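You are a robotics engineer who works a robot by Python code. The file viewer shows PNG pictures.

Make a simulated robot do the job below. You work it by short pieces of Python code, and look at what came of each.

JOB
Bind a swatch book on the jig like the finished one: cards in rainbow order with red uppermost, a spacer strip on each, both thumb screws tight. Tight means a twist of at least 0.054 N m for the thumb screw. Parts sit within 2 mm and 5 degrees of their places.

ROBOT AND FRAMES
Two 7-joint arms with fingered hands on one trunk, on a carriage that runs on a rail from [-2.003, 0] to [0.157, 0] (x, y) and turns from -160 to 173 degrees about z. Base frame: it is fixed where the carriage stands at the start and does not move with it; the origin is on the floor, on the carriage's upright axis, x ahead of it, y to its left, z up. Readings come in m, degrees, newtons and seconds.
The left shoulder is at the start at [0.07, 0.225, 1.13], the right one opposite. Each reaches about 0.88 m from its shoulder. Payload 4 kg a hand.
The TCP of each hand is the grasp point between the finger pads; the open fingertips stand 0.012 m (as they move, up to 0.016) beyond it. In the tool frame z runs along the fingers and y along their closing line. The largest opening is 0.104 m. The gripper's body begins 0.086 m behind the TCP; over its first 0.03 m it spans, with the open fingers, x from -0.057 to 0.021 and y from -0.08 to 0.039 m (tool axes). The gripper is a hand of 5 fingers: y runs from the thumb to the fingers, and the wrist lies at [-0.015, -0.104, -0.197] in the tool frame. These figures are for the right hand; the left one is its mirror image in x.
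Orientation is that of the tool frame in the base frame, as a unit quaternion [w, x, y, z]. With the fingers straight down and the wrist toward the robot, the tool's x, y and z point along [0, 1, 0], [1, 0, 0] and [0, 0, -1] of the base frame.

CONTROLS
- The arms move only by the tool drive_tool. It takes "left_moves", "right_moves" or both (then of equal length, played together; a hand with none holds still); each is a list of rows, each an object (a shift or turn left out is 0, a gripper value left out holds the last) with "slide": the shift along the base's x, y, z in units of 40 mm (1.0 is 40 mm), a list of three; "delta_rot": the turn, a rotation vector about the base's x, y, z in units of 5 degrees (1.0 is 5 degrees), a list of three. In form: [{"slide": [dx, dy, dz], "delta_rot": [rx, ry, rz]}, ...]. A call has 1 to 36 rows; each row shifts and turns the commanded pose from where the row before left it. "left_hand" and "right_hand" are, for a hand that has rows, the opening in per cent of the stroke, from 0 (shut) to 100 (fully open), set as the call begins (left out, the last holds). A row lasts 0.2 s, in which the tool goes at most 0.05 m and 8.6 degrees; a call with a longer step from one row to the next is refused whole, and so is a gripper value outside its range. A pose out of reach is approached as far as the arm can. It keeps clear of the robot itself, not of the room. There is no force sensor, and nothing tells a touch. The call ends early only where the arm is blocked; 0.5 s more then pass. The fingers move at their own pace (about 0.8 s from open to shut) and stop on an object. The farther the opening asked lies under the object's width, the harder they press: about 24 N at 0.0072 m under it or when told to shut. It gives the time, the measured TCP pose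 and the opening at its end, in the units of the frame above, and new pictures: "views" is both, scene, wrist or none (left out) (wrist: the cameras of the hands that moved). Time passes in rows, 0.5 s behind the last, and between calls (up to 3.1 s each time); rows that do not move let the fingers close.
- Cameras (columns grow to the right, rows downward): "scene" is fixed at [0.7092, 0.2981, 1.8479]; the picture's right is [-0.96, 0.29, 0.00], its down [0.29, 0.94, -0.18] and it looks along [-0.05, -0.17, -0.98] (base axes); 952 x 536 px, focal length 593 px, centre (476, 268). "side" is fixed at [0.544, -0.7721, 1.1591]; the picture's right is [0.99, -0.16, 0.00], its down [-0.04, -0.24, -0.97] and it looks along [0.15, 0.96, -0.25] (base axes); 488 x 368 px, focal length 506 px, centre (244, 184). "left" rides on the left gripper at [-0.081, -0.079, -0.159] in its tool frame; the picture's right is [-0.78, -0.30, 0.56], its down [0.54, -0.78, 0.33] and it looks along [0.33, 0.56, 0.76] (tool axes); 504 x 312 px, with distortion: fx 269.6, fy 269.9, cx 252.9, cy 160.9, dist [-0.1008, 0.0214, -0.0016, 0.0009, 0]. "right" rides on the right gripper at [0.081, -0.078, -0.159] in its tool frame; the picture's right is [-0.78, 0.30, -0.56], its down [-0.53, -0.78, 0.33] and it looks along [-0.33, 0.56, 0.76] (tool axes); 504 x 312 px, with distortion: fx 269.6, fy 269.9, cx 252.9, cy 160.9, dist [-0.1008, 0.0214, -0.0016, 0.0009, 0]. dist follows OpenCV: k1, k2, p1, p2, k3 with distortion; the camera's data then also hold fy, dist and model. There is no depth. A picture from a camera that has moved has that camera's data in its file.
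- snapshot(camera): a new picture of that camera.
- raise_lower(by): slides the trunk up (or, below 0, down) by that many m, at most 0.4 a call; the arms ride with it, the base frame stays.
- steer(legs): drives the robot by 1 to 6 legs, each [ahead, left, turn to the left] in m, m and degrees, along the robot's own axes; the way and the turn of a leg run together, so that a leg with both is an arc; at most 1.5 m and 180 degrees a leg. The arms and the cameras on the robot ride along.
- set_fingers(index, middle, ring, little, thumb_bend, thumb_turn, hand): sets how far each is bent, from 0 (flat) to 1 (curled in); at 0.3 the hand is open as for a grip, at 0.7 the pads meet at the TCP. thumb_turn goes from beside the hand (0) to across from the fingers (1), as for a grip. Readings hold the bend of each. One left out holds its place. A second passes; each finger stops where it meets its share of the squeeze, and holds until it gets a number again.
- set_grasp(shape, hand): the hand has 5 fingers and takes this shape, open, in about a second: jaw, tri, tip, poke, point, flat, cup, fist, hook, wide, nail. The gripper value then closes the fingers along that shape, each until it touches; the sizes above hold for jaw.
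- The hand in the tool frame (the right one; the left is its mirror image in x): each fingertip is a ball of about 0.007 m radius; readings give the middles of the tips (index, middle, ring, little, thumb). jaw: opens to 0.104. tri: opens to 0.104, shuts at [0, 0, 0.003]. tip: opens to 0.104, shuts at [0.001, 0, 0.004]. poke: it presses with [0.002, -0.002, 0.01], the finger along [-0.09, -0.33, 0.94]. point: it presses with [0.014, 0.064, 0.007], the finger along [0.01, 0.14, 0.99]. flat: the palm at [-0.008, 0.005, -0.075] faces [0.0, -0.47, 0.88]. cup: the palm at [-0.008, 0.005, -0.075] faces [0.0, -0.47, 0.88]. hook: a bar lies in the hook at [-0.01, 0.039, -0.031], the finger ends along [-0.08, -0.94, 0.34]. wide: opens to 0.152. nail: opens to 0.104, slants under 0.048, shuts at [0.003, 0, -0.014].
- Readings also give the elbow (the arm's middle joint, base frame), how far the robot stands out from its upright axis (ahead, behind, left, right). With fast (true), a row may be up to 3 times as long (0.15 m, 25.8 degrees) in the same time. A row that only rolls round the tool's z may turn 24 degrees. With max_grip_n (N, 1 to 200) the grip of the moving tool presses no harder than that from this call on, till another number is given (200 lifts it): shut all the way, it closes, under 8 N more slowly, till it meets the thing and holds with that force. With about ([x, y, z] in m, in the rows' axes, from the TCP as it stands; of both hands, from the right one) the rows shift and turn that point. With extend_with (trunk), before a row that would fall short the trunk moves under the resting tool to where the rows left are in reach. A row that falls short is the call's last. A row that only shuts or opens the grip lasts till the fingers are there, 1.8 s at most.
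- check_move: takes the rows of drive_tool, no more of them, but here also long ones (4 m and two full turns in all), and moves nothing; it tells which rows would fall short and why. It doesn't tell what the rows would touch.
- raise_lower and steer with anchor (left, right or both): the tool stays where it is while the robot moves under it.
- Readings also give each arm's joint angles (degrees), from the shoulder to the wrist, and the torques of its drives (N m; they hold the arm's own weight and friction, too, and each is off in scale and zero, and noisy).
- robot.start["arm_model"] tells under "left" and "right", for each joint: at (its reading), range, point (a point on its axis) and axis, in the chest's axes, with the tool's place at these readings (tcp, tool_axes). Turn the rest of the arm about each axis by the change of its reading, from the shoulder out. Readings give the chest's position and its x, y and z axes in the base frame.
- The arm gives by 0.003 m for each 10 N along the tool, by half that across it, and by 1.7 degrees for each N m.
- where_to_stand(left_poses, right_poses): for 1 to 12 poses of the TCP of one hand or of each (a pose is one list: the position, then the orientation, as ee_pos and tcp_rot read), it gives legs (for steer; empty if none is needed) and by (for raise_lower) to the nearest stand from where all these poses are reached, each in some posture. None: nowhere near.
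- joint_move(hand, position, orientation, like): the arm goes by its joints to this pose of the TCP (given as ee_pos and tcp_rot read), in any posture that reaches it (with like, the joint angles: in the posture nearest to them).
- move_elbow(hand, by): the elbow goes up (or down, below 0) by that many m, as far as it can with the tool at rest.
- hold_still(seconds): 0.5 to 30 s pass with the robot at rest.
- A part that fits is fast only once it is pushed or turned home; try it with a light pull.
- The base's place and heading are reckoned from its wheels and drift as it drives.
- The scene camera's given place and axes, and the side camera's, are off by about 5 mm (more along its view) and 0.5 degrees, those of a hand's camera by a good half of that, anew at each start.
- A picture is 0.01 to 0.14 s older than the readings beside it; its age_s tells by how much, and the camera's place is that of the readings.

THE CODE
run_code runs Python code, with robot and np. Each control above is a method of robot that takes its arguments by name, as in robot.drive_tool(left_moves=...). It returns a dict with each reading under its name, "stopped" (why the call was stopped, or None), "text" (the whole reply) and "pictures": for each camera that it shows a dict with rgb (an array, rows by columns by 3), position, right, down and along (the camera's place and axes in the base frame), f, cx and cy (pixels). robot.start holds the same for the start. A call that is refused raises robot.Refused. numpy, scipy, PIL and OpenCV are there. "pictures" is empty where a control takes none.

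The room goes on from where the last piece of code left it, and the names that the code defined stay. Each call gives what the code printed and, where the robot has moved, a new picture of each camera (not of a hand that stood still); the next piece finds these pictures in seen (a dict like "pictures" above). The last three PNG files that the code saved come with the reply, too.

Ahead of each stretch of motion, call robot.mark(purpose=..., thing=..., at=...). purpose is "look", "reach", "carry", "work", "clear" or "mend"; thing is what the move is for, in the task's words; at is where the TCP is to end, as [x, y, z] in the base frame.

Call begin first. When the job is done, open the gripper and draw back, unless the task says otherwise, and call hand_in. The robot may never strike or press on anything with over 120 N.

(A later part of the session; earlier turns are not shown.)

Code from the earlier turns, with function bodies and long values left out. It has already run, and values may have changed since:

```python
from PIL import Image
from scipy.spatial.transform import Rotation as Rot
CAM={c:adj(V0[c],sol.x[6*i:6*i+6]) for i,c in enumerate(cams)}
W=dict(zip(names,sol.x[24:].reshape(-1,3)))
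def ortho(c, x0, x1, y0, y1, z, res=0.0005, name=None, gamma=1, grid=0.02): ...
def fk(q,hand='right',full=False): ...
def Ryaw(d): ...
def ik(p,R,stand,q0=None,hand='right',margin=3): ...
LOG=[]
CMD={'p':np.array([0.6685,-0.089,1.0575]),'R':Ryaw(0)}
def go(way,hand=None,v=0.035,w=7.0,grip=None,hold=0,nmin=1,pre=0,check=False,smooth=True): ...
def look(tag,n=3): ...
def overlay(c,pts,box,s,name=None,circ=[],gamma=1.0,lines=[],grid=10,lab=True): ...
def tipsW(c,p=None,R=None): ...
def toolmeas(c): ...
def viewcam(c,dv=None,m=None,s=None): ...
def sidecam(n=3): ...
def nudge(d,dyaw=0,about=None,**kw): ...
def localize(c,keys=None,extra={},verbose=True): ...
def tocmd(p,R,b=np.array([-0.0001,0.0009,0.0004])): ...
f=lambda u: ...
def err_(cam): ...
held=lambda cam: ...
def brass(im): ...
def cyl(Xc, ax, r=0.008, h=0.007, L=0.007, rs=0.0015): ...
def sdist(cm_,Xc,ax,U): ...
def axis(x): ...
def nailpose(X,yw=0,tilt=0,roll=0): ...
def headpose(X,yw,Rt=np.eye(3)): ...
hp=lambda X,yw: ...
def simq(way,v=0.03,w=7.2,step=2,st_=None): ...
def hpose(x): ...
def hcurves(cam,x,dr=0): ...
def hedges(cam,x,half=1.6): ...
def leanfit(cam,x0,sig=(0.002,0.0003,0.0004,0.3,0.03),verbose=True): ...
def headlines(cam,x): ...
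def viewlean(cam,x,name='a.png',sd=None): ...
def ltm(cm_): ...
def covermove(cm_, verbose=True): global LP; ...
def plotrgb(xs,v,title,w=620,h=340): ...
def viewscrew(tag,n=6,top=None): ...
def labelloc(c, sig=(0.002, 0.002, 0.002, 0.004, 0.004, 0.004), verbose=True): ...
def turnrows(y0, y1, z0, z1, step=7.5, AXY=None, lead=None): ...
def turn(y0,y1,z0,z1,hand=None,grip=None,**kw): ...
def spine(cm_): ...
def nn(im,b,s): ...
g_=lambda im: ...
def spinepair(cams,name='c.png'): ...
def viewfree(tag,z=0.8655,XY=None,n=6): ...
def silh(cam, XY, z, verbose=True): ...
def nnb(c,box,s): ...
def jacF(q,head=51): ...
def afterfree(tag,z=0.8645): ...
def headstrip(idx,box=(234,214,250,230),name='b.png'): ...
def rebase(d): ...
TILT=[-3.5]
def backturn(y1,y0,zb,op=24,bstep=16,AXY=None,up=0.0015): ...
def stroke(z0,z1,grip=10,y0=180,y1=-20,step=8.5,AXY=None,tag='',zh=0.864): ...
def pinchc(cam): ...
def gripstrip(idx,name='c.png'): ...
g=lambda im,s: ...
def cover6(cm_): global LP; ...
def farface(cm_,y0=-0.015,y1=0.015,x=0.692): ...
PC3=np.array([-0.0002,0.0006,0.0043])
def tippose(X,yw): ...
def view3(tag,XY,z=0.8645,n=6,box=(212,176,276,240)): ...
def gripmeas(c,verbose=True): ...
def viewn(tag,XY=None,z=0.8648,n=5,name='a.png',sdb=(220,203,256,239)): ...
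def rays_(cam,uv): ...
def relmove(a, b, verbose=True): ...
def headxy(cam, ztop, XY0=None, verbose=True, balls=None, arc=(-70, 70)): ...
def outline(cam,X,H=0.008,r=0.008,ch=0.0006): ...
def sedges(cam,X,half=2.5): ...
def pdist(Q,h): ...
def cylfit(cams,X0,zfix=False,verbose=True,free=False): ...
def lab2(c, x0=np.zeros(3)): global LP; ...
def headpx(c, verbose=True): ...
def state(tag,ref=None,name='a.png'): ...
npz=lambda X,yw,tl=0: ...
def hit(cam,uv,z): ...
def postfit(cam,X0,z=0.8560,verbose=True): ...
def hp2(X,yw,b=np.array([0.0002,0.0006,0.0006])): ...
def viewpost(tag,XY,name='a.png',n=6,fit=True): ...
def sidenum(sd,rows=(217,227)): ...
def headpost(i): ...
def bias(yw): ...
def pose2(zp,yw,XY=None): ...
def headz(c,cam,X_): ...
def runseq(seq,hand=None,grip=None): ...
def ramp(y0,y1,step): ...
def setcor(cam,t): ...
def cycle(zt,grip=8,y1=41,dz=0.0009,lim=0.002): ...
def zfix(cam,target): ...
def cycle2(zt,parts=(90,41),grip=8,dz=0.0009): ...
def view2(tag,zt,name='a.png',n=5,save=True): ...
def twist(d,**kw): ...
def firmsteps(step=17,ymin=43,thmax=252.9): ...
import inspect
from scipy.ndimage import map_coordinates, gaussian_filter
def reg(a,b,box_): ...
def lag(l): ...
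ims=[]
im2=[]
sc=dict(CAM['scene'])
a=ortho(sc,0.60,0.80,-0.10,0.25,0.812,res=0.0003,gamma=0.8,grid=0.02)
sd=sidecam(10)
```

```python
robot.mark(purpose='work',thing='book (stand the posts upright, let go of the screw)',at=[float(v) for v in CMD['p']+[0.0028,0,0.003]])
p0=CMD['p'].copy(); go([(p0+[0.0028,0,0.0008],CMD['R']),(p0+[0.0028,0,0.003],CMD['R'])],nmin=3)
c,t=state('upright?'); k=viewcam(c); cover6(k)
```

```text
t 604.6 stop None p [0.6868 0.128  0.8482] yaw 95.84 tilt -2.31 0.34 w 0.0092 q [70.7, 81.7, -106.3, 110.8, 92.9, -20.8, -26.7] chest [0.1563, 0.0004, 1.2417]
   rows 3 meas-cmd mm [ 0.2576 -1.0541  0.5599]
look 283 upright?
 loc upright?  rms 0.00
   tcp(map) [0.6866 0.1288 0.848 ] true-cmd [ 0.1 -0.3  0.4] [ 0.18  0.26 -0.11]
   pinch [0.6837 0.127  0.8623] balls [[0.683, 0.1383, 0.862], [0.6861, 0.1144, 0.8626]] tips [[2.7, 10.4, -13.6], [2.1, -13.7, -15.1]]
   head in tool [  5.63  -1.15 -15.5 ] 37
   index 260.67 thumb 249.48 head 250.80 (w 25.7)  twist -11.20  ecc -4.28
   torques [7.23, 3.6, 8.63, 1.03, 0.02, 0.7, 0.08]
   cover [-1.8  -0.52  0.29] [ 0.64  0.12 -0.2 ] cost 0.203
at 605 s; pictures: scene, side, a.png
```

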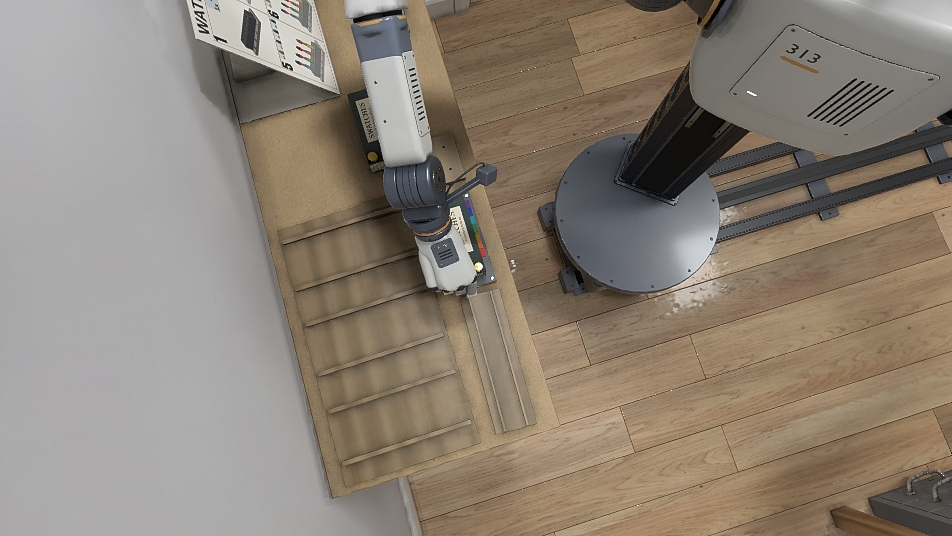

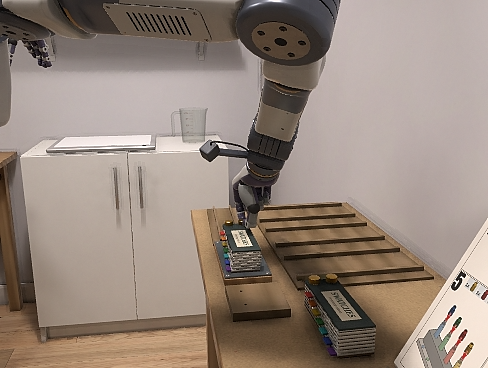

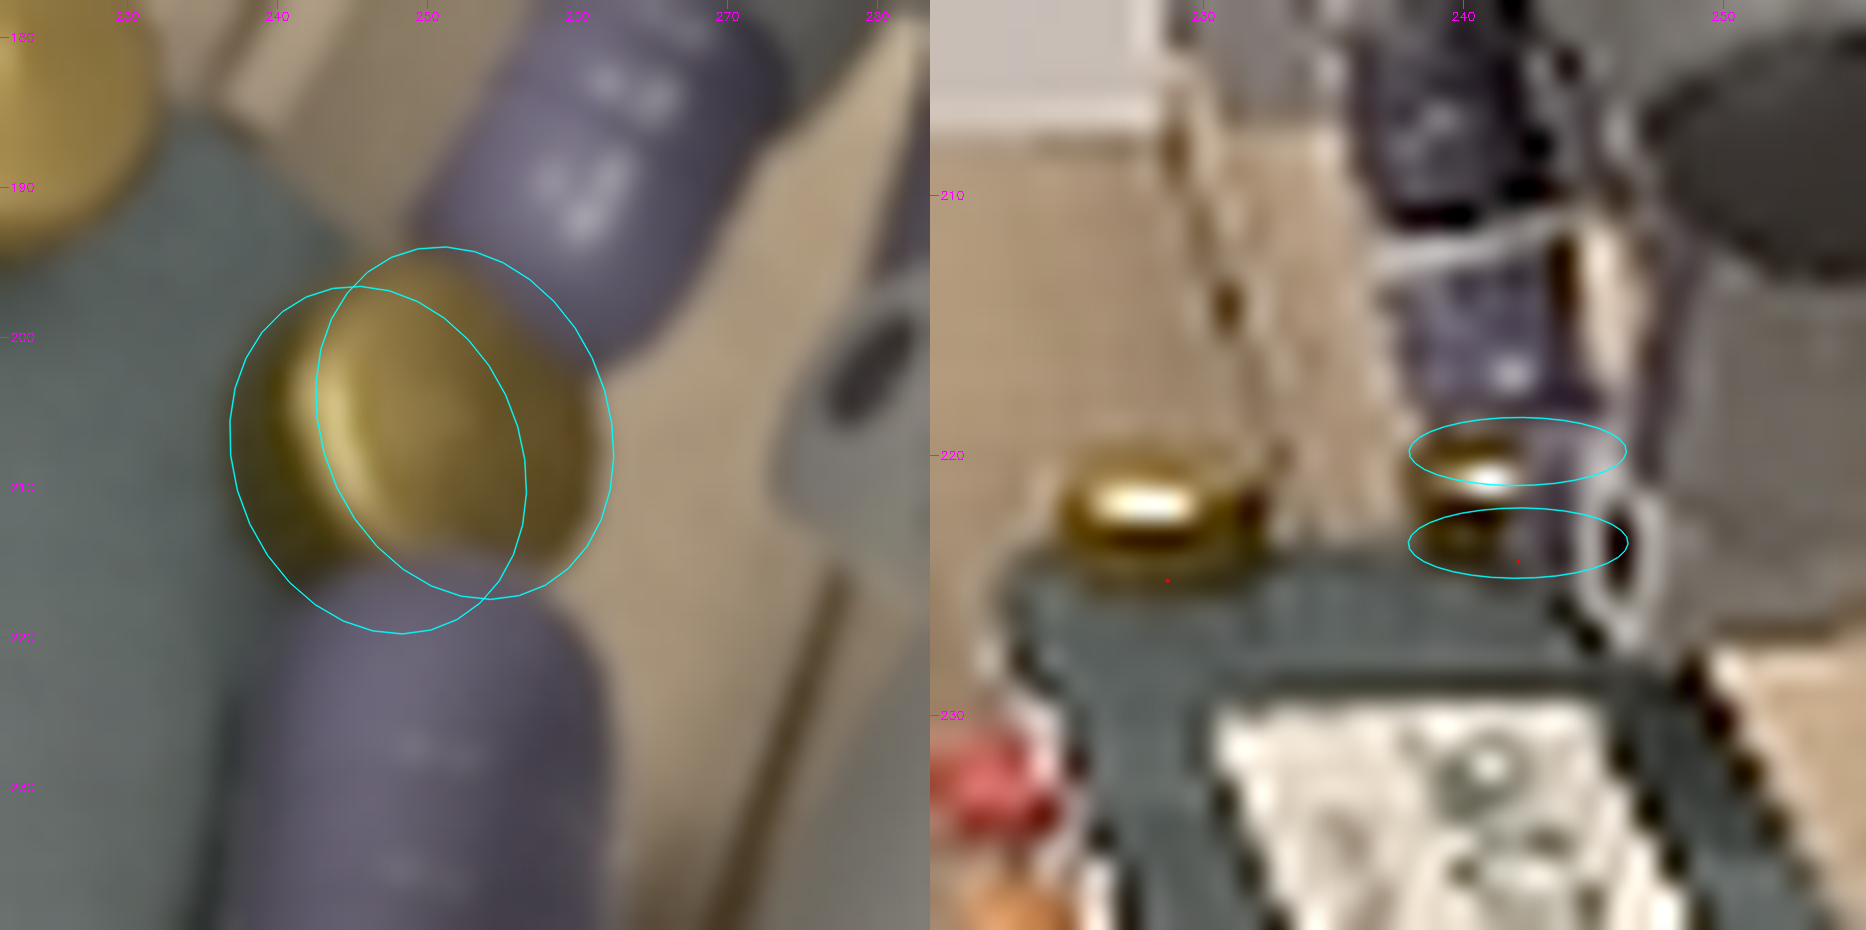

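```python
TILT[0]=-4.0; yw=98
def thumbpose(X,yw):
    R=Ryaw(yw)@Rot.from_euler('x',TILT[0],degrees=True).as_matrix(); return tocmd(np.array(X)-R@np.array([0.0025,-0.0188,-0.0151]),R,np.array([0.0002,-0.0002,0.0005]))
p0=CMD['p'].copy(); R0_=CMD['R'].copy()
pe,Re=thumbpose([0.7195,0.142,0.8137],yw); pm,_=thumbpose([0.724,0.142,0.835],yw); pu,_=thumbpose([0.722,0.134,0.872],yw)
print(p0,pu,pm,pe)
robot.mark(purpose='look',thing='thumb screws (gauge the twist: stiffness of the thumb at the jig edge)',at=[float(v) for v in pe])
way=[(p0+[0,0,0.006],R0_),(p0+[0.004,0.003,0.014],R0_),(pu,Re),(pm,Re),(pe+[0.001,0,0.005],Re)]
go(way,check=True)
go(way,hand=21,grip=5,pre=2,v=0.025)
c=look('above jig edge',n=5); k=localize(c); T=np.array(tipsW(c,k['tp'],k['tR'])); print(np.round(T,4)); gripmeas(c); sd=sidecam(8); c['sd']=sd
a=overlay(k,{kk:W[kk] for kk in('j_lf','j_ln')},(170,130,330,290),6,None,[(T[j],0.007) for j in(0,4)],gamma=0.6,lines=[[[0.708,0.10,0.8154],[0.708,0.152,0.8154],[0.68,0.152,0.8154]]])
b=overlay(sd,{},(225,195,295,275),12,None,[(T[j],0.007) for j in(0,4)],gamma=0.7,lines=[[[0.708,0.0,0.8154],[0.708,0.152,0.8154]]]); Image.fromarray(np.hstack([a,b])).save('a.png')
```

```text
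[0.6865 0.1291 0.8476] [0.7215 0.1542 0.8577] [0.7235 0.1622 0.8207] [0.719  0.1622 0.7994]
every row is in reach
right fingertips at the last pose, as now bent (base frame): [[0.716, 0.171, 0.819], [0.73, 0.155, 0.855], [0.747, 0.155, 0.863], [0.758, 0.154, 0.869], [0.721, 0.146, 0.82]]
t 607.4 stop None p [0.7205 0.1608 0.8062] yaw 98.01 tilt -3.94 0.53 w 0.0215 q [62.7, 72.5, -100.4, 96.2, 114.6, -19.9, -50.8] chest [0.1562, 0.0004, 1.2417]
   rows 9 meas-cmd mm [ 0.481  -1.3627  1.7518]
look 284 above jig edge
 loc above jig edge  rms 0.00
   tcp(map) [0.7205 0.1614 0.806 ] true-cmd [ 0.5 -0.8  1.5] [-0.06  0.35  0.04]
[[0.7163 0.1777 0.8205]
 [0.7305 0.1557 0.8529]
 [0.7466 0.1545 0.8608]
 [0.7586 0.1534 0.8672]
 [0.7223 0.1404 0.8197]]
   index 262.72 thumb 248.59 head 251.24 (w 18.5)  twist -14.13  ecc -4.41
at 607 s; pictures: scene, right, side, a.png
```

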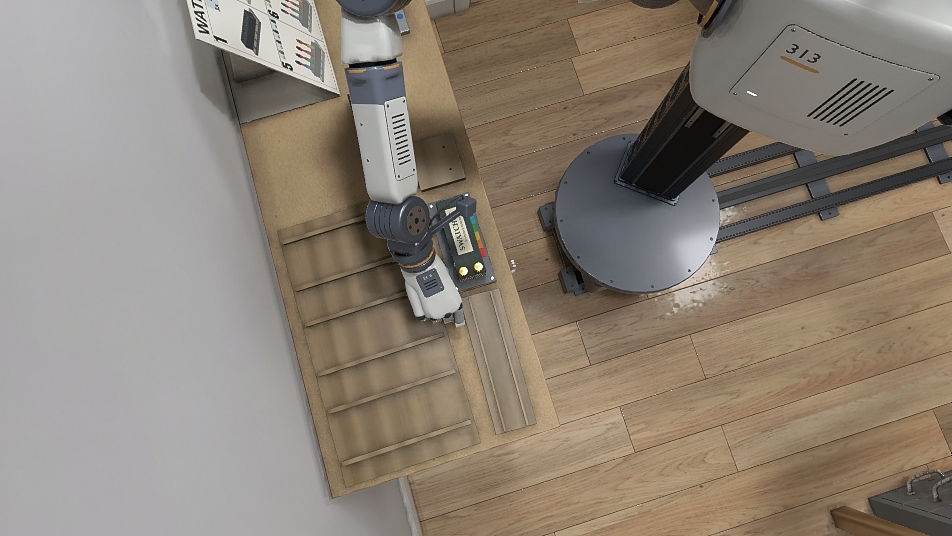

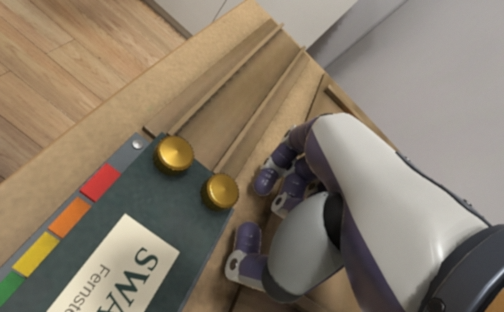

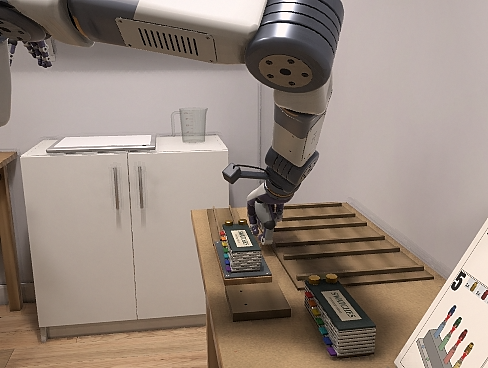

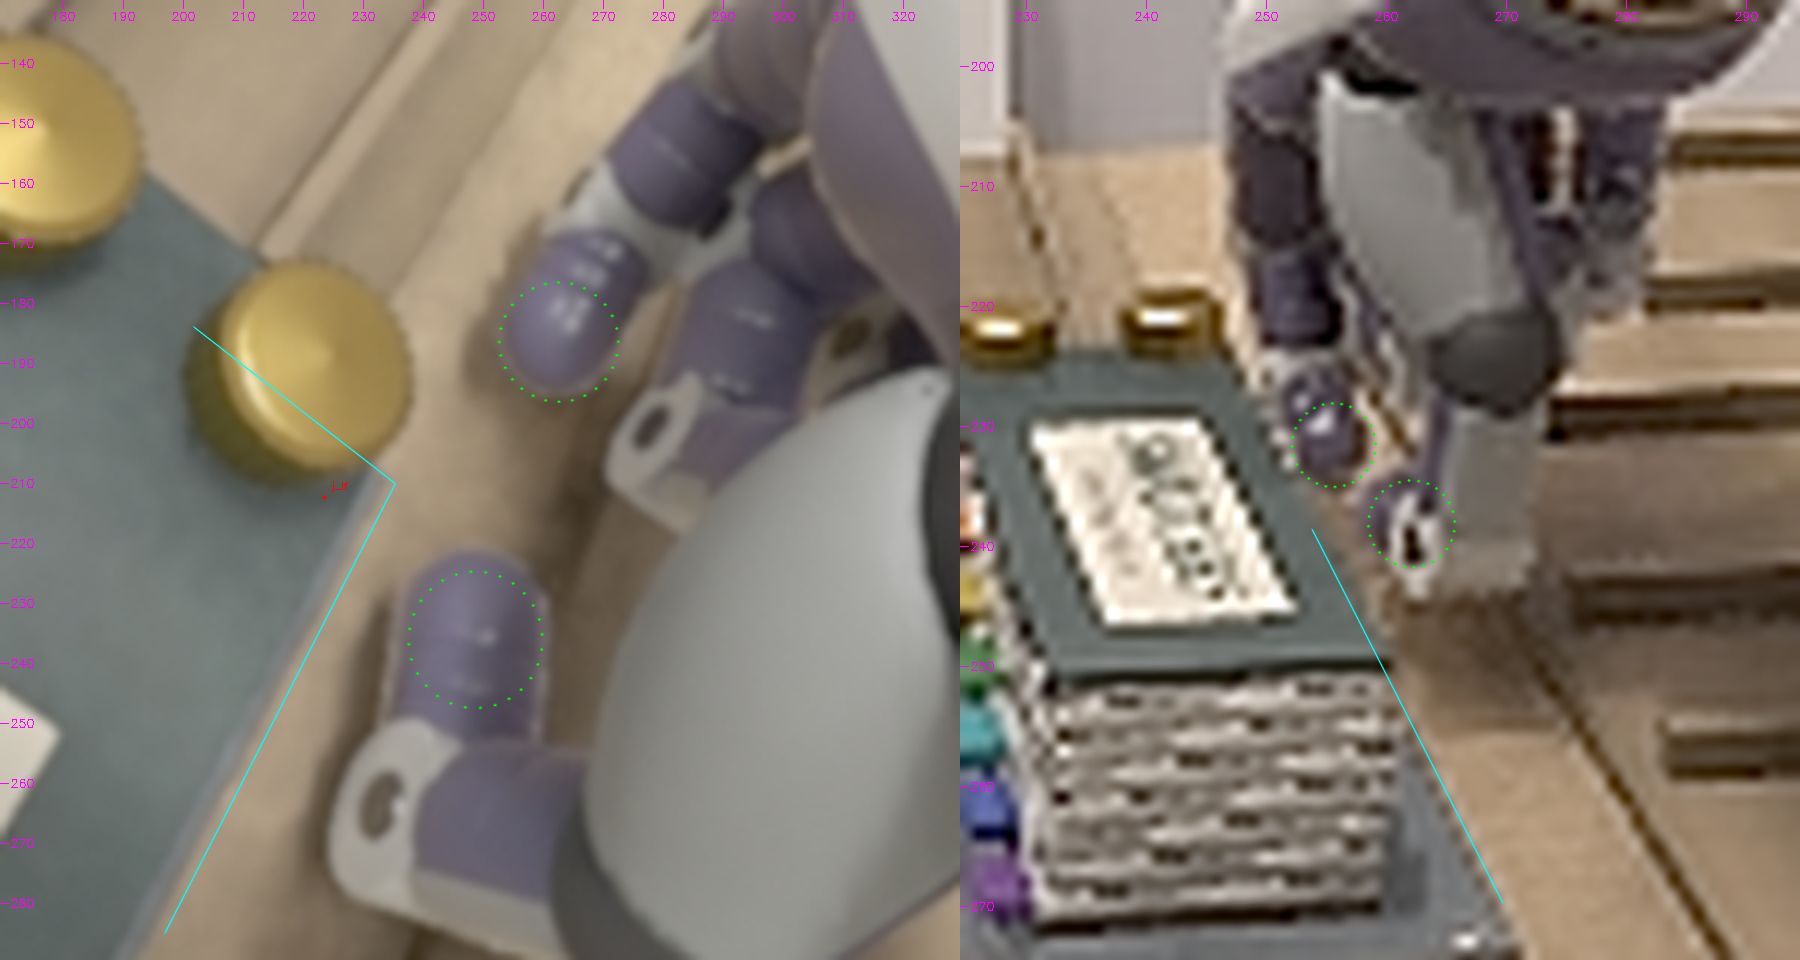

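```python
tt=np.array([0.0025,-0.0188,-0.0151]); X0=CMD['p']+CMD['R']@tt
Rn=Rot.from_euler('y',8,degrees=True).as_matrix()@CMD['R']
X1=X0+[-0.0005,0.001,-0.0058]; X2=X0+[-0.0042,0.001,-0.0058]
go([(X1-Rn@tt,Rn),(X2-Rn@tt,Rn)],nmin=4)
def gauge(tag):
    c=look(tag,n=6); k=localize(c); T=np.array(tipsW(c,k['tp'],k['tR'])); print('   thumb',np.round(T[4],4),'index',np.round(T[0],4)); gripmeas(c); sd=sidecam(6); c['sd']=sd; print('   torques',c['r']['right_joint torques'])
    a=overlay(k,{},(170,130,330,290),6,None,[(T[j],0.007) for j in(0,4)],gamma=0.6,lines=[[[0.708,0.10,0.8154],[0.708,0.152,0.8154],[0.68,0.152,0.8154]]])
    b=overlay(sd,{},(225,195,295,275),12,None,[(T[j],0.007) for j in(0,4)],gamma=0.7); Image.fromarray(np.hstack([a,b])).save('a.png'); return c
G=[gauge('gauge 0')]
```

```text
t 608.5 stop None p [0.7159 0.1621 0.8002] yaw 97.45 tilt -5.26 8.17 w 0.0215 q [56.6, 70.5, -93.5, 90.3, 129.8, -27.0, -62.2] chest [0.156, 0.0004, 1.2417]
   rows 4 meas-cmd mm [ 1.9922 -1.0627  1.3789]
look 285 gauge 0
 loc gauge 0 j_lf rms 0.04
   tcp(map) [0.7146 0.1627 0.7995] true-cmd [ 0.7 -0.5  0.7] [0.15 0.19 0.08]
   thumb [0.7183 0.1417 0.8127] index [0.7124 0.1789 0.8145]
   index 263.32 thumb 248.51 head 256.53 (w 6.9)  twist -14.81  ecc 0.62
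   torques [9.42, 6.4, 7.97, 0.58, 0.24, 0.29, 0.16]
at 608 s; pictures: scene, right, side, a.png
```

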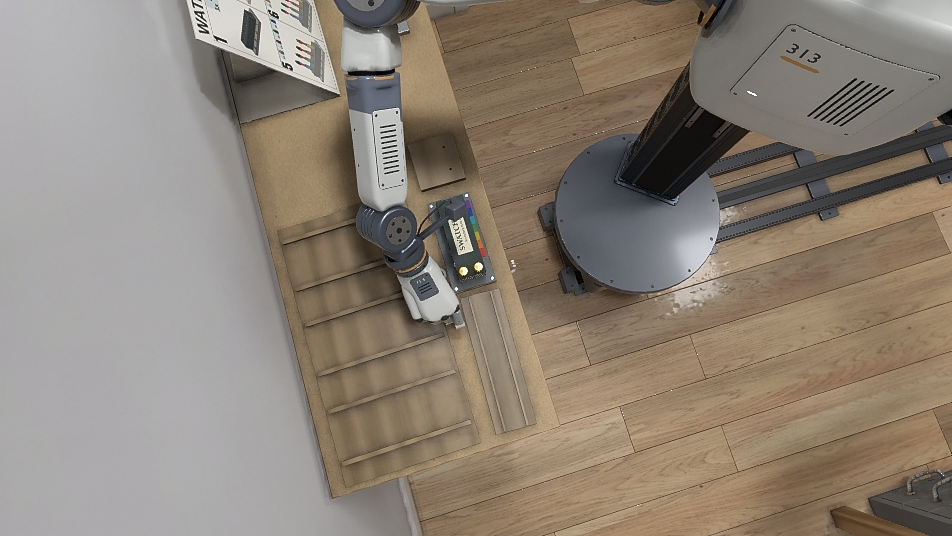

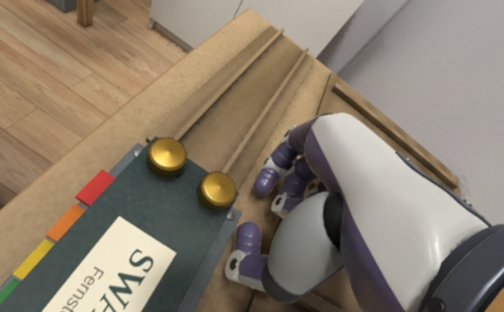

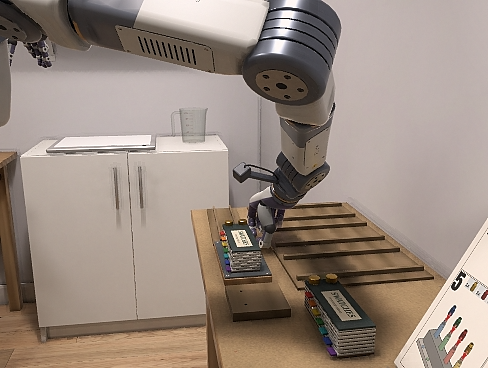

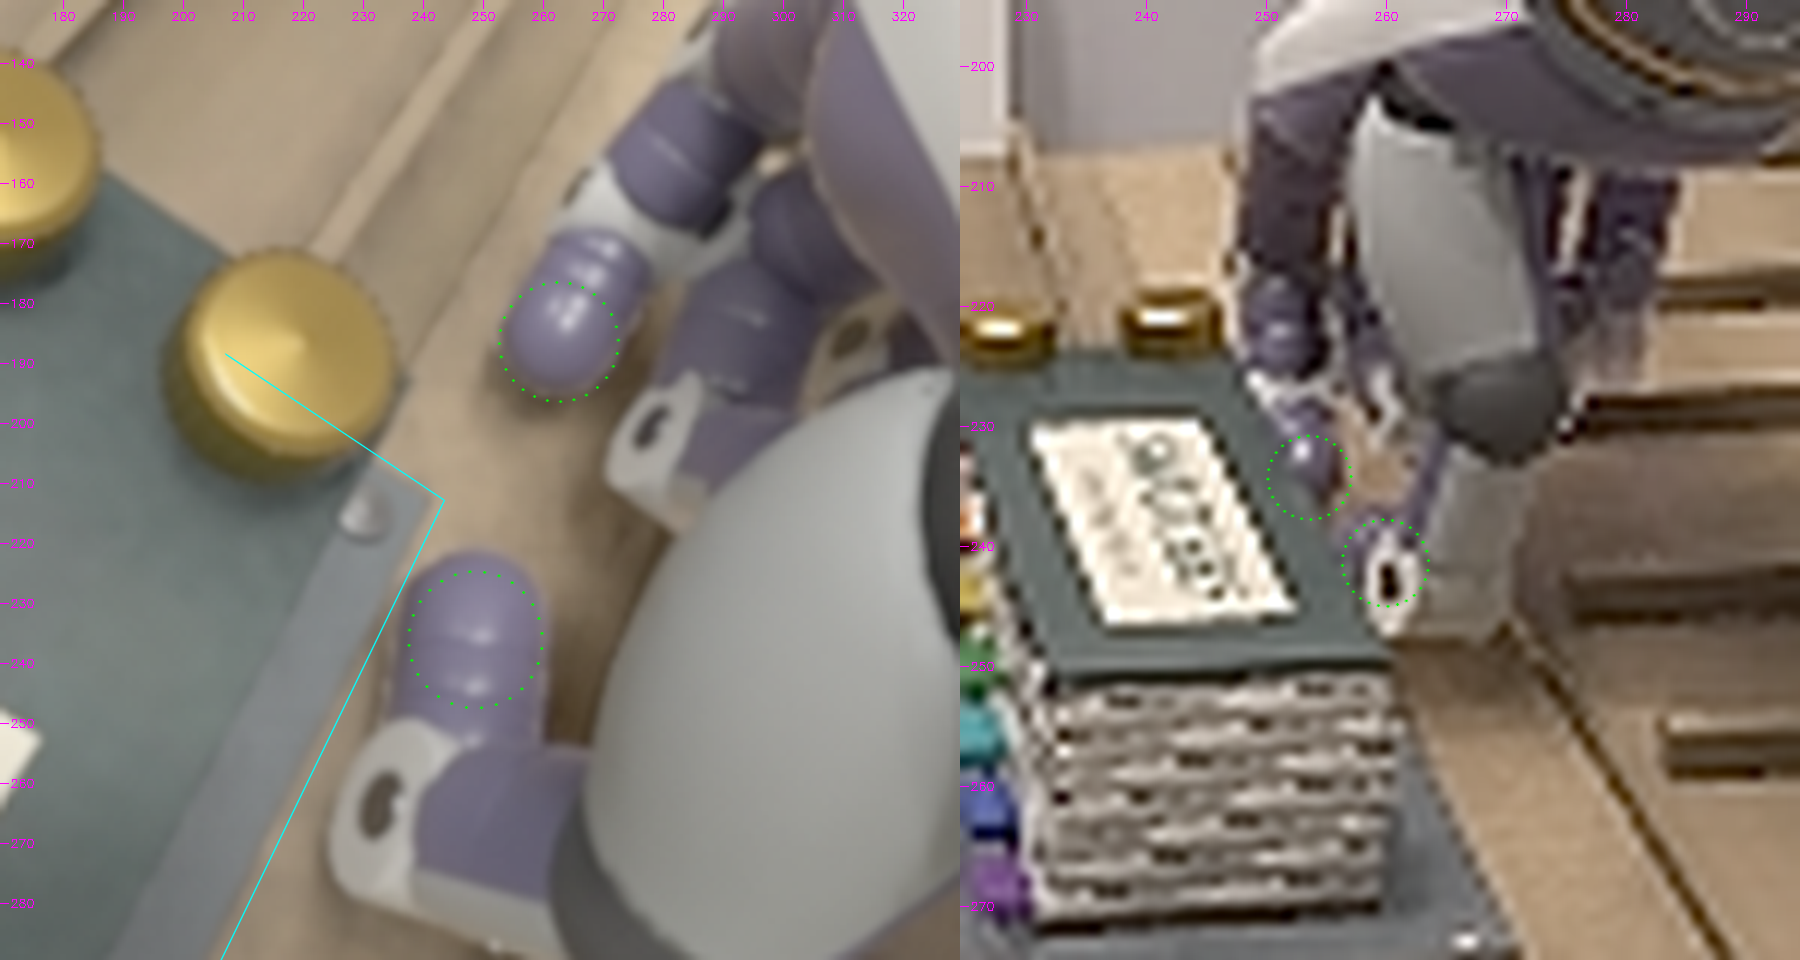

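```python
nudge([-0.0055,0,0],nmin=3); G.append(gauge('gauge 1'))
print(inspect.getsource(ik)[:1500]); 
```

```text
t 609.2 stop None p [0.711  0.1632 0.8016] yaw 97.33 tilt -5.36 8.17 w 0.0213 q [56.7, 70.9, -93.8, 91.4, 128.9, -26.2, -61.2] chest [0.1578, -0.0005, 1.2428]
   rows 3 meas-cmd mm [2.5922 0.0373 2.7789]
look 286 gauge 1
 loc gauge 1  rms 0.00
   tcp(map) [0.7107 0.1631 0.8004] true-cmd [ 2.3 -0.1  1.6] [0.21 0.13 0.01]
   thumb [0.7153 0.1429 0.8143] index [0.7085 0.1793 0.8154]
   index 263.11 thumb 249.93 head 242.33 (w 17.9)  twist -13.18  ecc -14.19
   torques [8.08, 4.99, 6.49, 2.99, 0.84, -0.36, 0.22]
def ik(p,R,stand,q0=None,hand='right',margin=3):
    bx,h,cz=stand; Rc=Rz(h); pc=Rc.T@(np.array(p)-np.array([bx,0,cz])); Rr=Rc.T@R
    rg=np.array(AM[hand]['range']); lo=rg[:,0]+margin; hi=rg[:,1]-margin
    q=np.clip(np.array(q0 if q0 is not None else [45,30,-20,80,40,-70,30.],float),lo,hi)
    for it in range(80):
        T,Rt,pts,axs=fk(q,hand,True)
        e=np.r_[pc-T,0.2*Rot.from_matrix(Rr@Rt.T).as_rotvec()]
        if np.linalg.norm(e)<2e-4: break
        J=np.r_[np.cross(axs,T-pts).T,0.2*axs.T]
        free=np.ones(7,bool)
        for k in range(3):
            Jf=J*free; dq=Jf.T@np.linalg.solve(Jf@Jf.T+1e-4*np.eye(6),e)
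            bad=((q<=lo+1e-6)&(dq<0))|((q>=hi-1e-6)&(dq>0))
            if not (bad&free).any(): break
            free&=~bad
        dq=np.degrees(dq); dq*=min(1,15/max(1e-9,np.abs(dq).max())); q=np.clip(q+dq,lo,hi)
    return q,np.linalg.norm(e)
at 609 s; pictures: scene, right, side, a.png
```

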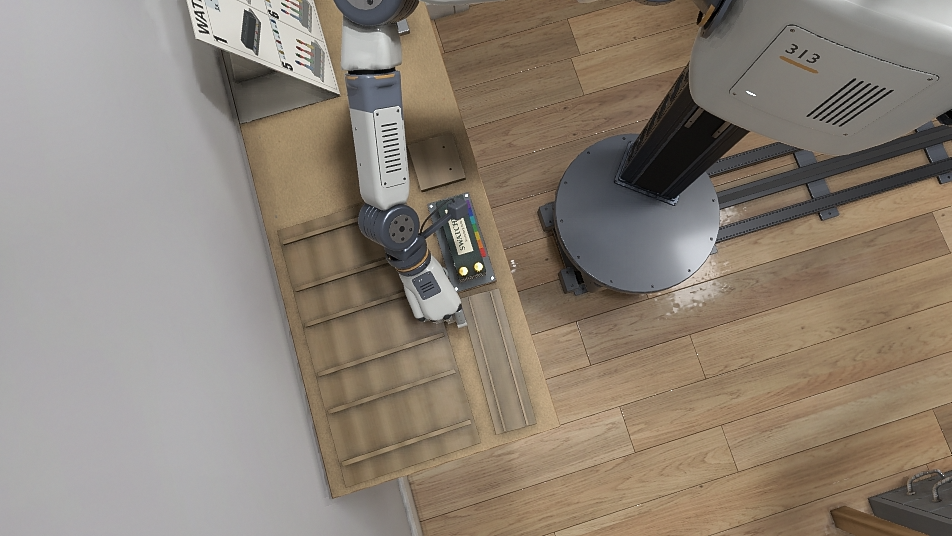

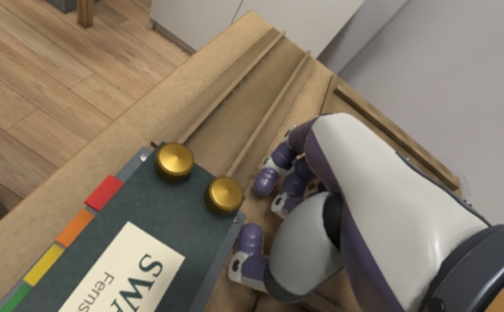

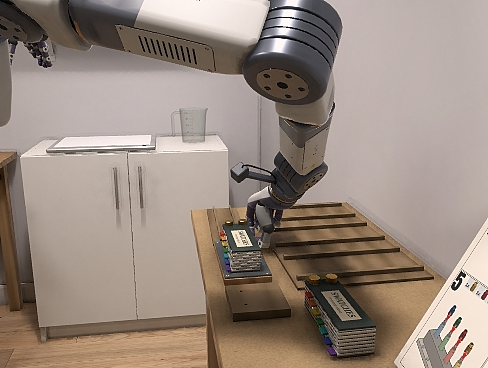

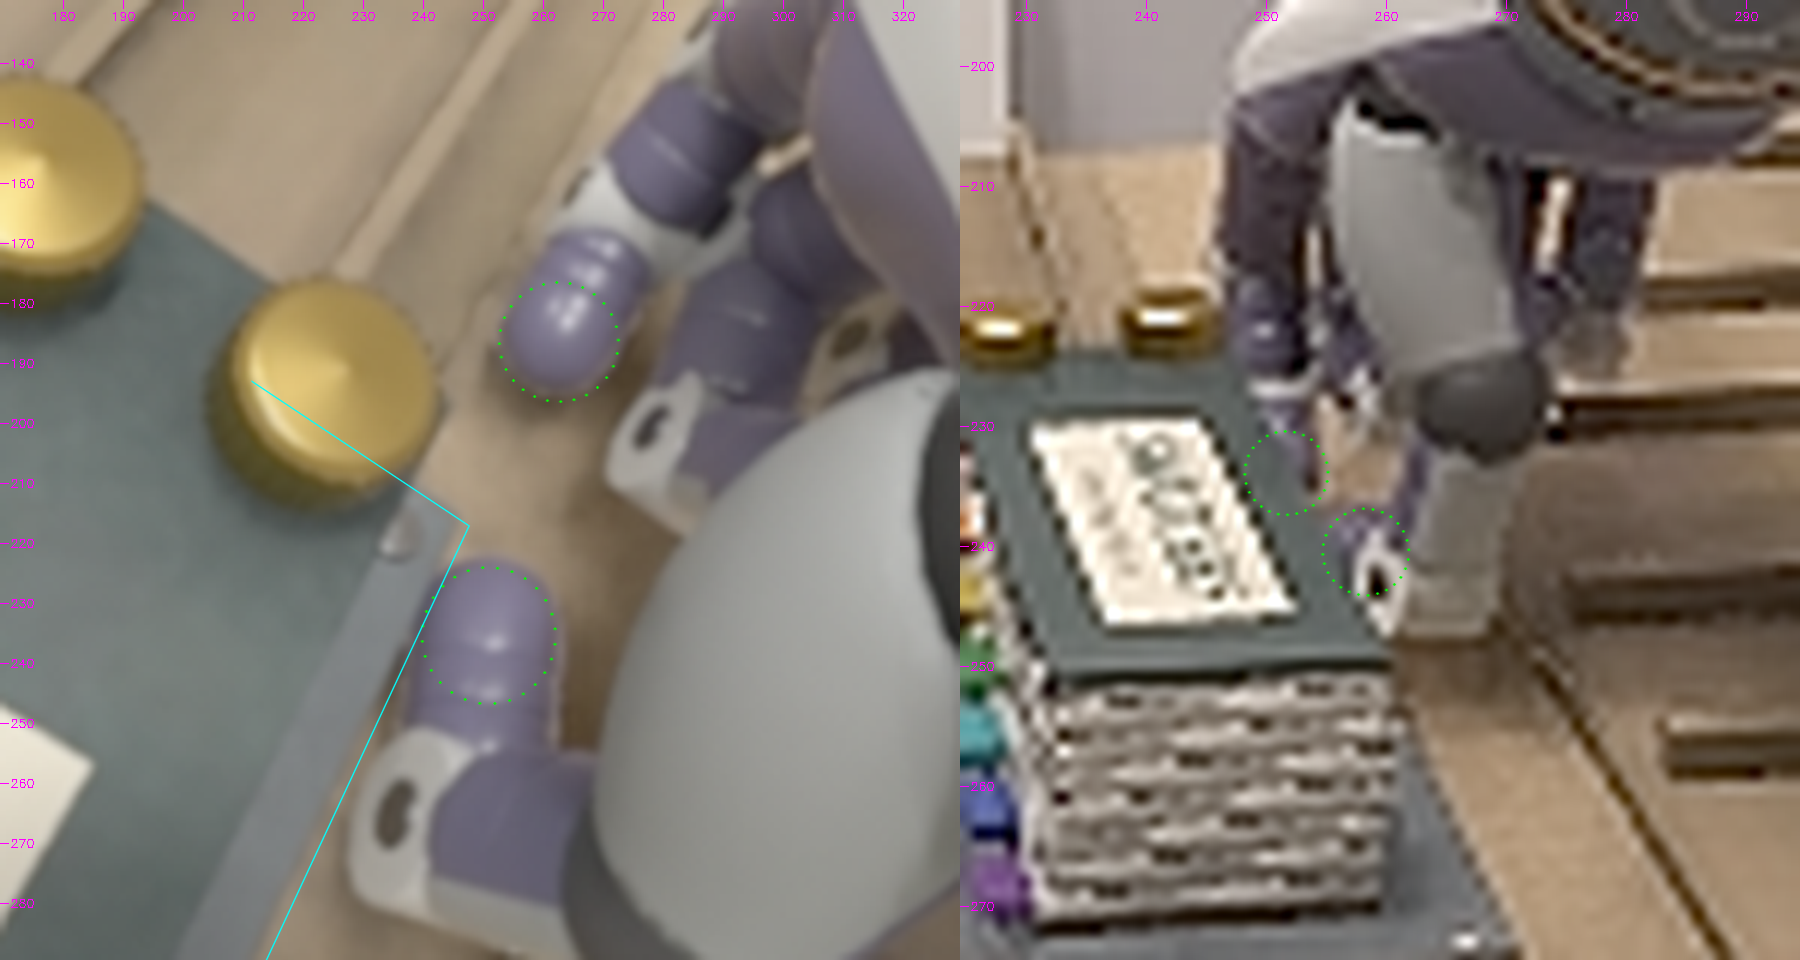

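```python
def spot(l):
    g_=l['rgb'].astype(float).mean(2); g_=gaussian_filter(g_,0.6); sub=g_[252:278,226:244]; 
    d=gaussian_filter(g_,1.8)-gaussian_filter(g_,4.5); s2=d[258:272,229:241]; j,i=np.unravel_index(np.argmin(s2),s2.shape); cy,cx=258+j,229+i
    Y,X=np.mgrid[cy-8:cy+9,cx-6:cx+7]; w_=np.clip(-d[cy-8:cy+9,cx-6:cx+7]-0.3*(-d[cy,cx]),0,None)*(((X-cx)/4.5)**2+((Y-cy)/7.5)**2<1)
    return (w_*X).sum()/w_.sum(),(w_*Y).sum()/w_.sum()
for i in [190,191,192,193,194,196,198,253,254,255,256,257,258,259,260,262,265,266,267,268,269,270,274,275,276,277,278,279,281,283,284,285,286]:
    print(i,LOG[i]['tag'].ljust(22),np.round(spot(LOG[i]),2),np.round(gripmeas(LOG[i],False),2),LOG[i]['r']['right_width'])
def jac(l,X_tool):
    q=np.array(l['r']['right_joint angles']); T,Rt,pts,axs=fk(q,'right',True); P=T+Rt@X_tool
    return np.cross(axs,P-pts)@Rt    # joint torque per N of force in tool axes
J=jac(G[1],tt); print(np.round(J,3))
dt=np.array(G[1]['r']['right_joint torques'])-np.array(G[0]['r']['right_joint torques']); print(dt)
sg=np.array([0.7,0.7,0.6,0.5,0.15,0.15,0.08]); F=np.linalg.lstsq(J/sg[:,None],-dt/sg,rcond=None)[0]; print('force on the thumb, tool axes',F,'res',np.round(-J@F-dt,2))
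```

```text
190 20 N                   [235.89 255.41] [260.14 249.58 252.52] 0.0103
191 ref before tightening  [235.89 255.4 ] [260.14 249.61 252.49] 0.0103
192 twist 10               [237.78 255.85] [259.96 251.21 253.06] 0.0102
193 twist 20               [239.81 256.61] [260.22 252.93 253.36] 0.01
194 twist 29               [240.35 256.19] [260.63 253.28 252.68] 0.0097
196 eased                  [232.94 272.22] [260.93 249.53 253.1 ] 0.0096
198 eased rest             [232.97 272.1 ] [260.47 249.67 254.25] 0.0096
253 s15 light              [235.38 255.74] [260.93 249.83 253.38] 0.0116
254 s15 firm               [228.62 270.71] [260.52 250.27 253.81] 0.0107
255 s15 twist 15           [237.55 256.28] [260.32 251.95 254.45] 0.0107
256 s15 twist 28           [236.7  255.95] [260.32 251.32 254.09] 0.0108
257 s15 firm 95            [235.41 255.12] [260.45 250.6  253.72] 0.0108
258 s15 firm 78            [235.61 254.99] [260.3  250.94 254.13] 0.0108
259 s15 firm 61            [235.74 255.02] [260.48 250.26 253.94] 0.0108
260 s15 firm 44            [236.32 254.71] [253.53 251.33 250.95] 0.0101
262 eased 44               [234.64 254.63] [260.54 249.57 252.97] 0.0106
265 s16 light              [234.55 255.79] [261.   249.84 253.76] 0.0129
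266 s16 firm               [236.45 255.27] [261.26 250.93 254.45] 0.011
267 s16 twist 10           [231.1  272.92] [261.12 251.95 254.8 ] 0.0113
268 s16 twist 20           [237.03 256.11] [260.6  251.77 254.13] 0.0111
269 s16 firm 104           [236.93 255.84] [260.43 251.37 253.82] 0.0106
270 s16 firm 88            [238.98 255.81] [260.1  253.77 254.38] 0.0105
274 s1 retest open         [232.21 263.66] [262.6  246.84 252.64] 0.0221
275 s1 retest light        [234.54 256.99] [260.96 249.12 252.88] 0.0134
276 s1 retest firm         [235.87 254.92] [260.12 249.43 252.99] 0.0104
277 s1 retest 10           [237.85 255.81] [259.89 251.12 253.76] 0.0103
278 s1 retest 20           [228.69 257.36] [260.51 252.78 254.42] 0.01
279 s1 retest 26           [229.02 263.45] [258.31 251.95 252.59] 0.01
281 eased 96               [227.75 269.34] [260.97 249.35 250.89] 0.0103
283 upright?               [228.23 270.56] [260.67 249.48 250.8 ] 0.0092
284 above jig edge         [232.68 263.85] [262.72 248.59 251.24] 0.0215
285 gauge 0                [232.5  263.79] [263.32 248.51 256.53] 0.0215
286 gauge 1                [235.06 265.23] [263.11 249.93 242.33] 0.0213
[[-0.256  0.329 -0.402]
 [-0.296 -0.467 -0.152]
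 [-0.2    0.327 -0.34 ]
 [ 0.431  0.215 -0.032]
 [ 0.079  0.081 -0.046]
 [-0.173  0.097 -0.029]
 [ 0.041  0.014 -0.011]]
[-1.34 -1.41 -1.48  2.41  0.6  -0.65  0.06]
force on the thumb, tool axes [-4.4744 -0.9952 -1.1727] res [ 0.05 -0.56  0.51 -0.31 -0.22 -0.06  0.13]
at 609 s; pictures: none, as the robot has not moved
```

```python
nudge([-0.003,0,0],nmin=2); G.append(gauge('gauge 2'))
def force(a,b):
    J=jac(b,tt); dt=np.array(b['r']['right_joint torques'])-np.array(a['r']['right_joint torques']); F=np.linalg.lstsq(J/sg[:,None],-dt/sg,rcond=None)[0]; print('force on the thumb, tool axes',np.round(F,1),'dt',np.round(dt,2),'res',np.round(-J@F-dt,2)); return F
force(G[0],G[2]); force(G[1],G[2]); print([np.round(spot(l),2) for l in G]); relmove(G[0],G[1]); relmove(G[1],G[2])
```

```text
t 610.1 stop None p [0.7107 0.1632 0.8017] yaw 97.34 tilt -5.25 8.18 w 0.0213 q [56.7, 71.0, -93.8, 91.7, 128.6, -25.9, -61.0] chest [0.1583, -0.0004, 1.2428]
   rows 2 meas-cmd mm [5.2922 0.0373 2.8789]
look 287 gauge 2
 loc gauge 2  rms 0.00
   tcp(map) [0.7093 0.163  0.8005] true-cmd [ 3.9 -0.1  1.7] [0.2  0.12 0.03]
   thumb [0.7139 0.1429 0.8144] index [0.7071 0.1793 0.8155]
   index 263.15 thumb 250.27 head 241.86 (w 19.5)  twist -12.87  ecc -14.85
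   torques [6.58, 2.7, 4.79, 3.21, 0.98, -1.35, 0.31]
force on the thumb, tool axes [-8.1 -0.2 -3.7] dt [-2.84 -3.7  -3.18  2.63  0.74 -1.64  0.15] res [-0.68  0.64  0.35  0.78 -0.26  0.15  0.15]
force on the thumb, tool axes [-3.6  0.8 -2.6] dt [-1.5  -2.29 -1.7   0.22  0.14 -0.99  0.09] res [-0.73  1.19 -0.17  1.08 -0.04  0.21  0.02]
[array([232.5 , 263.79]), array([235.06, 265.23]), array([235.43, 265.45])]
   hand moved mm [-2.22  1.25  0.92] deg [-0.014  0.005 -0.025] +- 0.117 n 109 e 0.788
   hand moved mm [-0.32 -0.06  0.08] deg [ 0.079 -0.094 -0.003] +- 0.018 n 101 e 0.214
at 610 s; pictures: scene, side, a.png
```

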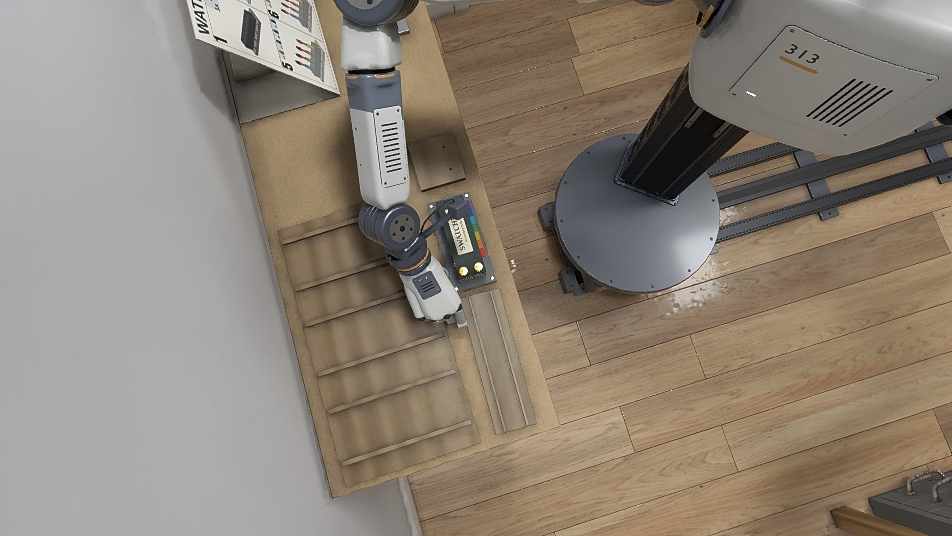

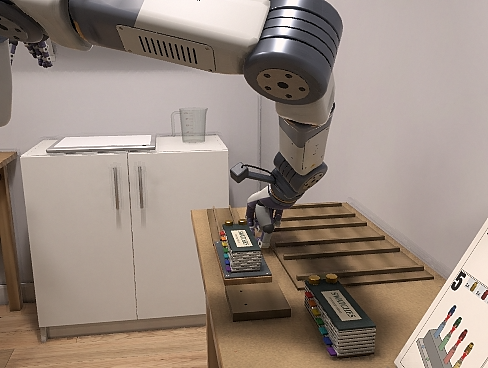

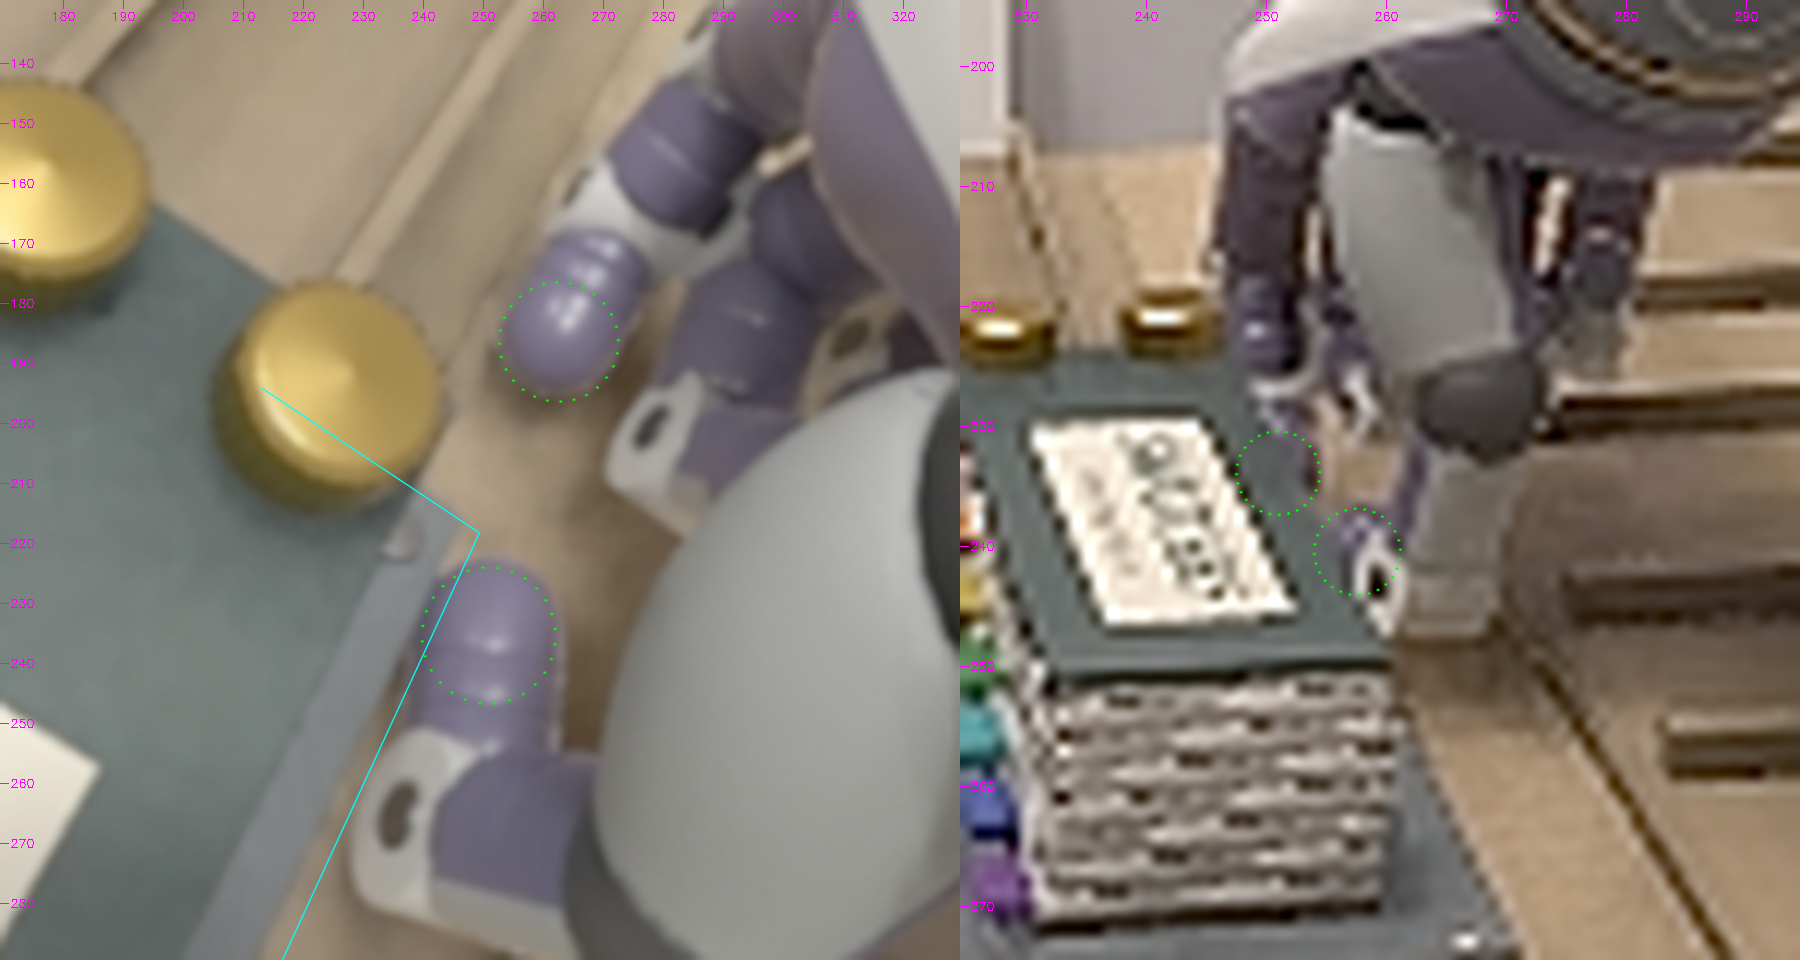

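```python
nudge([-0.004,0,0],nmin=2); G.append(gauge('gauge 3'))
force(G[0],G[3]); force(G[2],G[3]); print([np.round(spot(l),2) for l in G]); relmove(G[2],G[3])
```

```text
t 611.0 stop None p [0.7129 0.1626 0.8005] yaw 97.57 tilt -5.47 7.81 w 0.0217 q [59.6, 71.2, -97.2, 92.3, 129.7, -25.0, -61.4] chest [0.1596, -0.0006, 1.2407]
   rows 2 meas-cmd mm [11.4922 -0.5627  1.6789]
look 288 gauge 3
 loc gauge 3  rms 0.00
   tcp(map) [0.7087 0.1629 0.8002] true-cmd [ 7.2 -0.3  1.3] [ 0.32 -0.05  0.11]
   thumb [0.7132 0.1427 0.8141] index [0.7064 0.1791 0.8152]
   index 263.12 thumb 249.65 head 242.23 (w 20.8)  twist -13.46  ecc -14.16
   torques [5.66, -0.8, 4.51, 6.01, 1.83, -2.14, 0.59]
force on the thumb, tool axes [-14.2  -3.5  -4.4] dt [-3.76 -7.2  -3.46  5.43  1.59 -2.43  0.43] res [-0.5   0.85  0.34  1.33 -0.42  0.19  0.16]
force on the thumb, tool axes [-6.1 -3.2 -0.5] dt [-0.92 -3.5  -0.28  2.8   0.85 -0.79  0.28] res [ 0.19  0.17 -0.03  0.51 -0.15  0.03  0.01]
[array([232.5 , 263.79]), array([235.06, 265.23]), array([235.43, 265.45]), array([234.82, 265.99])]
   hand moved mm [0.13 0.42 0.35] deg [ 0.096 -0.23   0.04 ] +- 0.016 n 153 e 0.213
at 611 s; pictures: scene, side, a.png
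```

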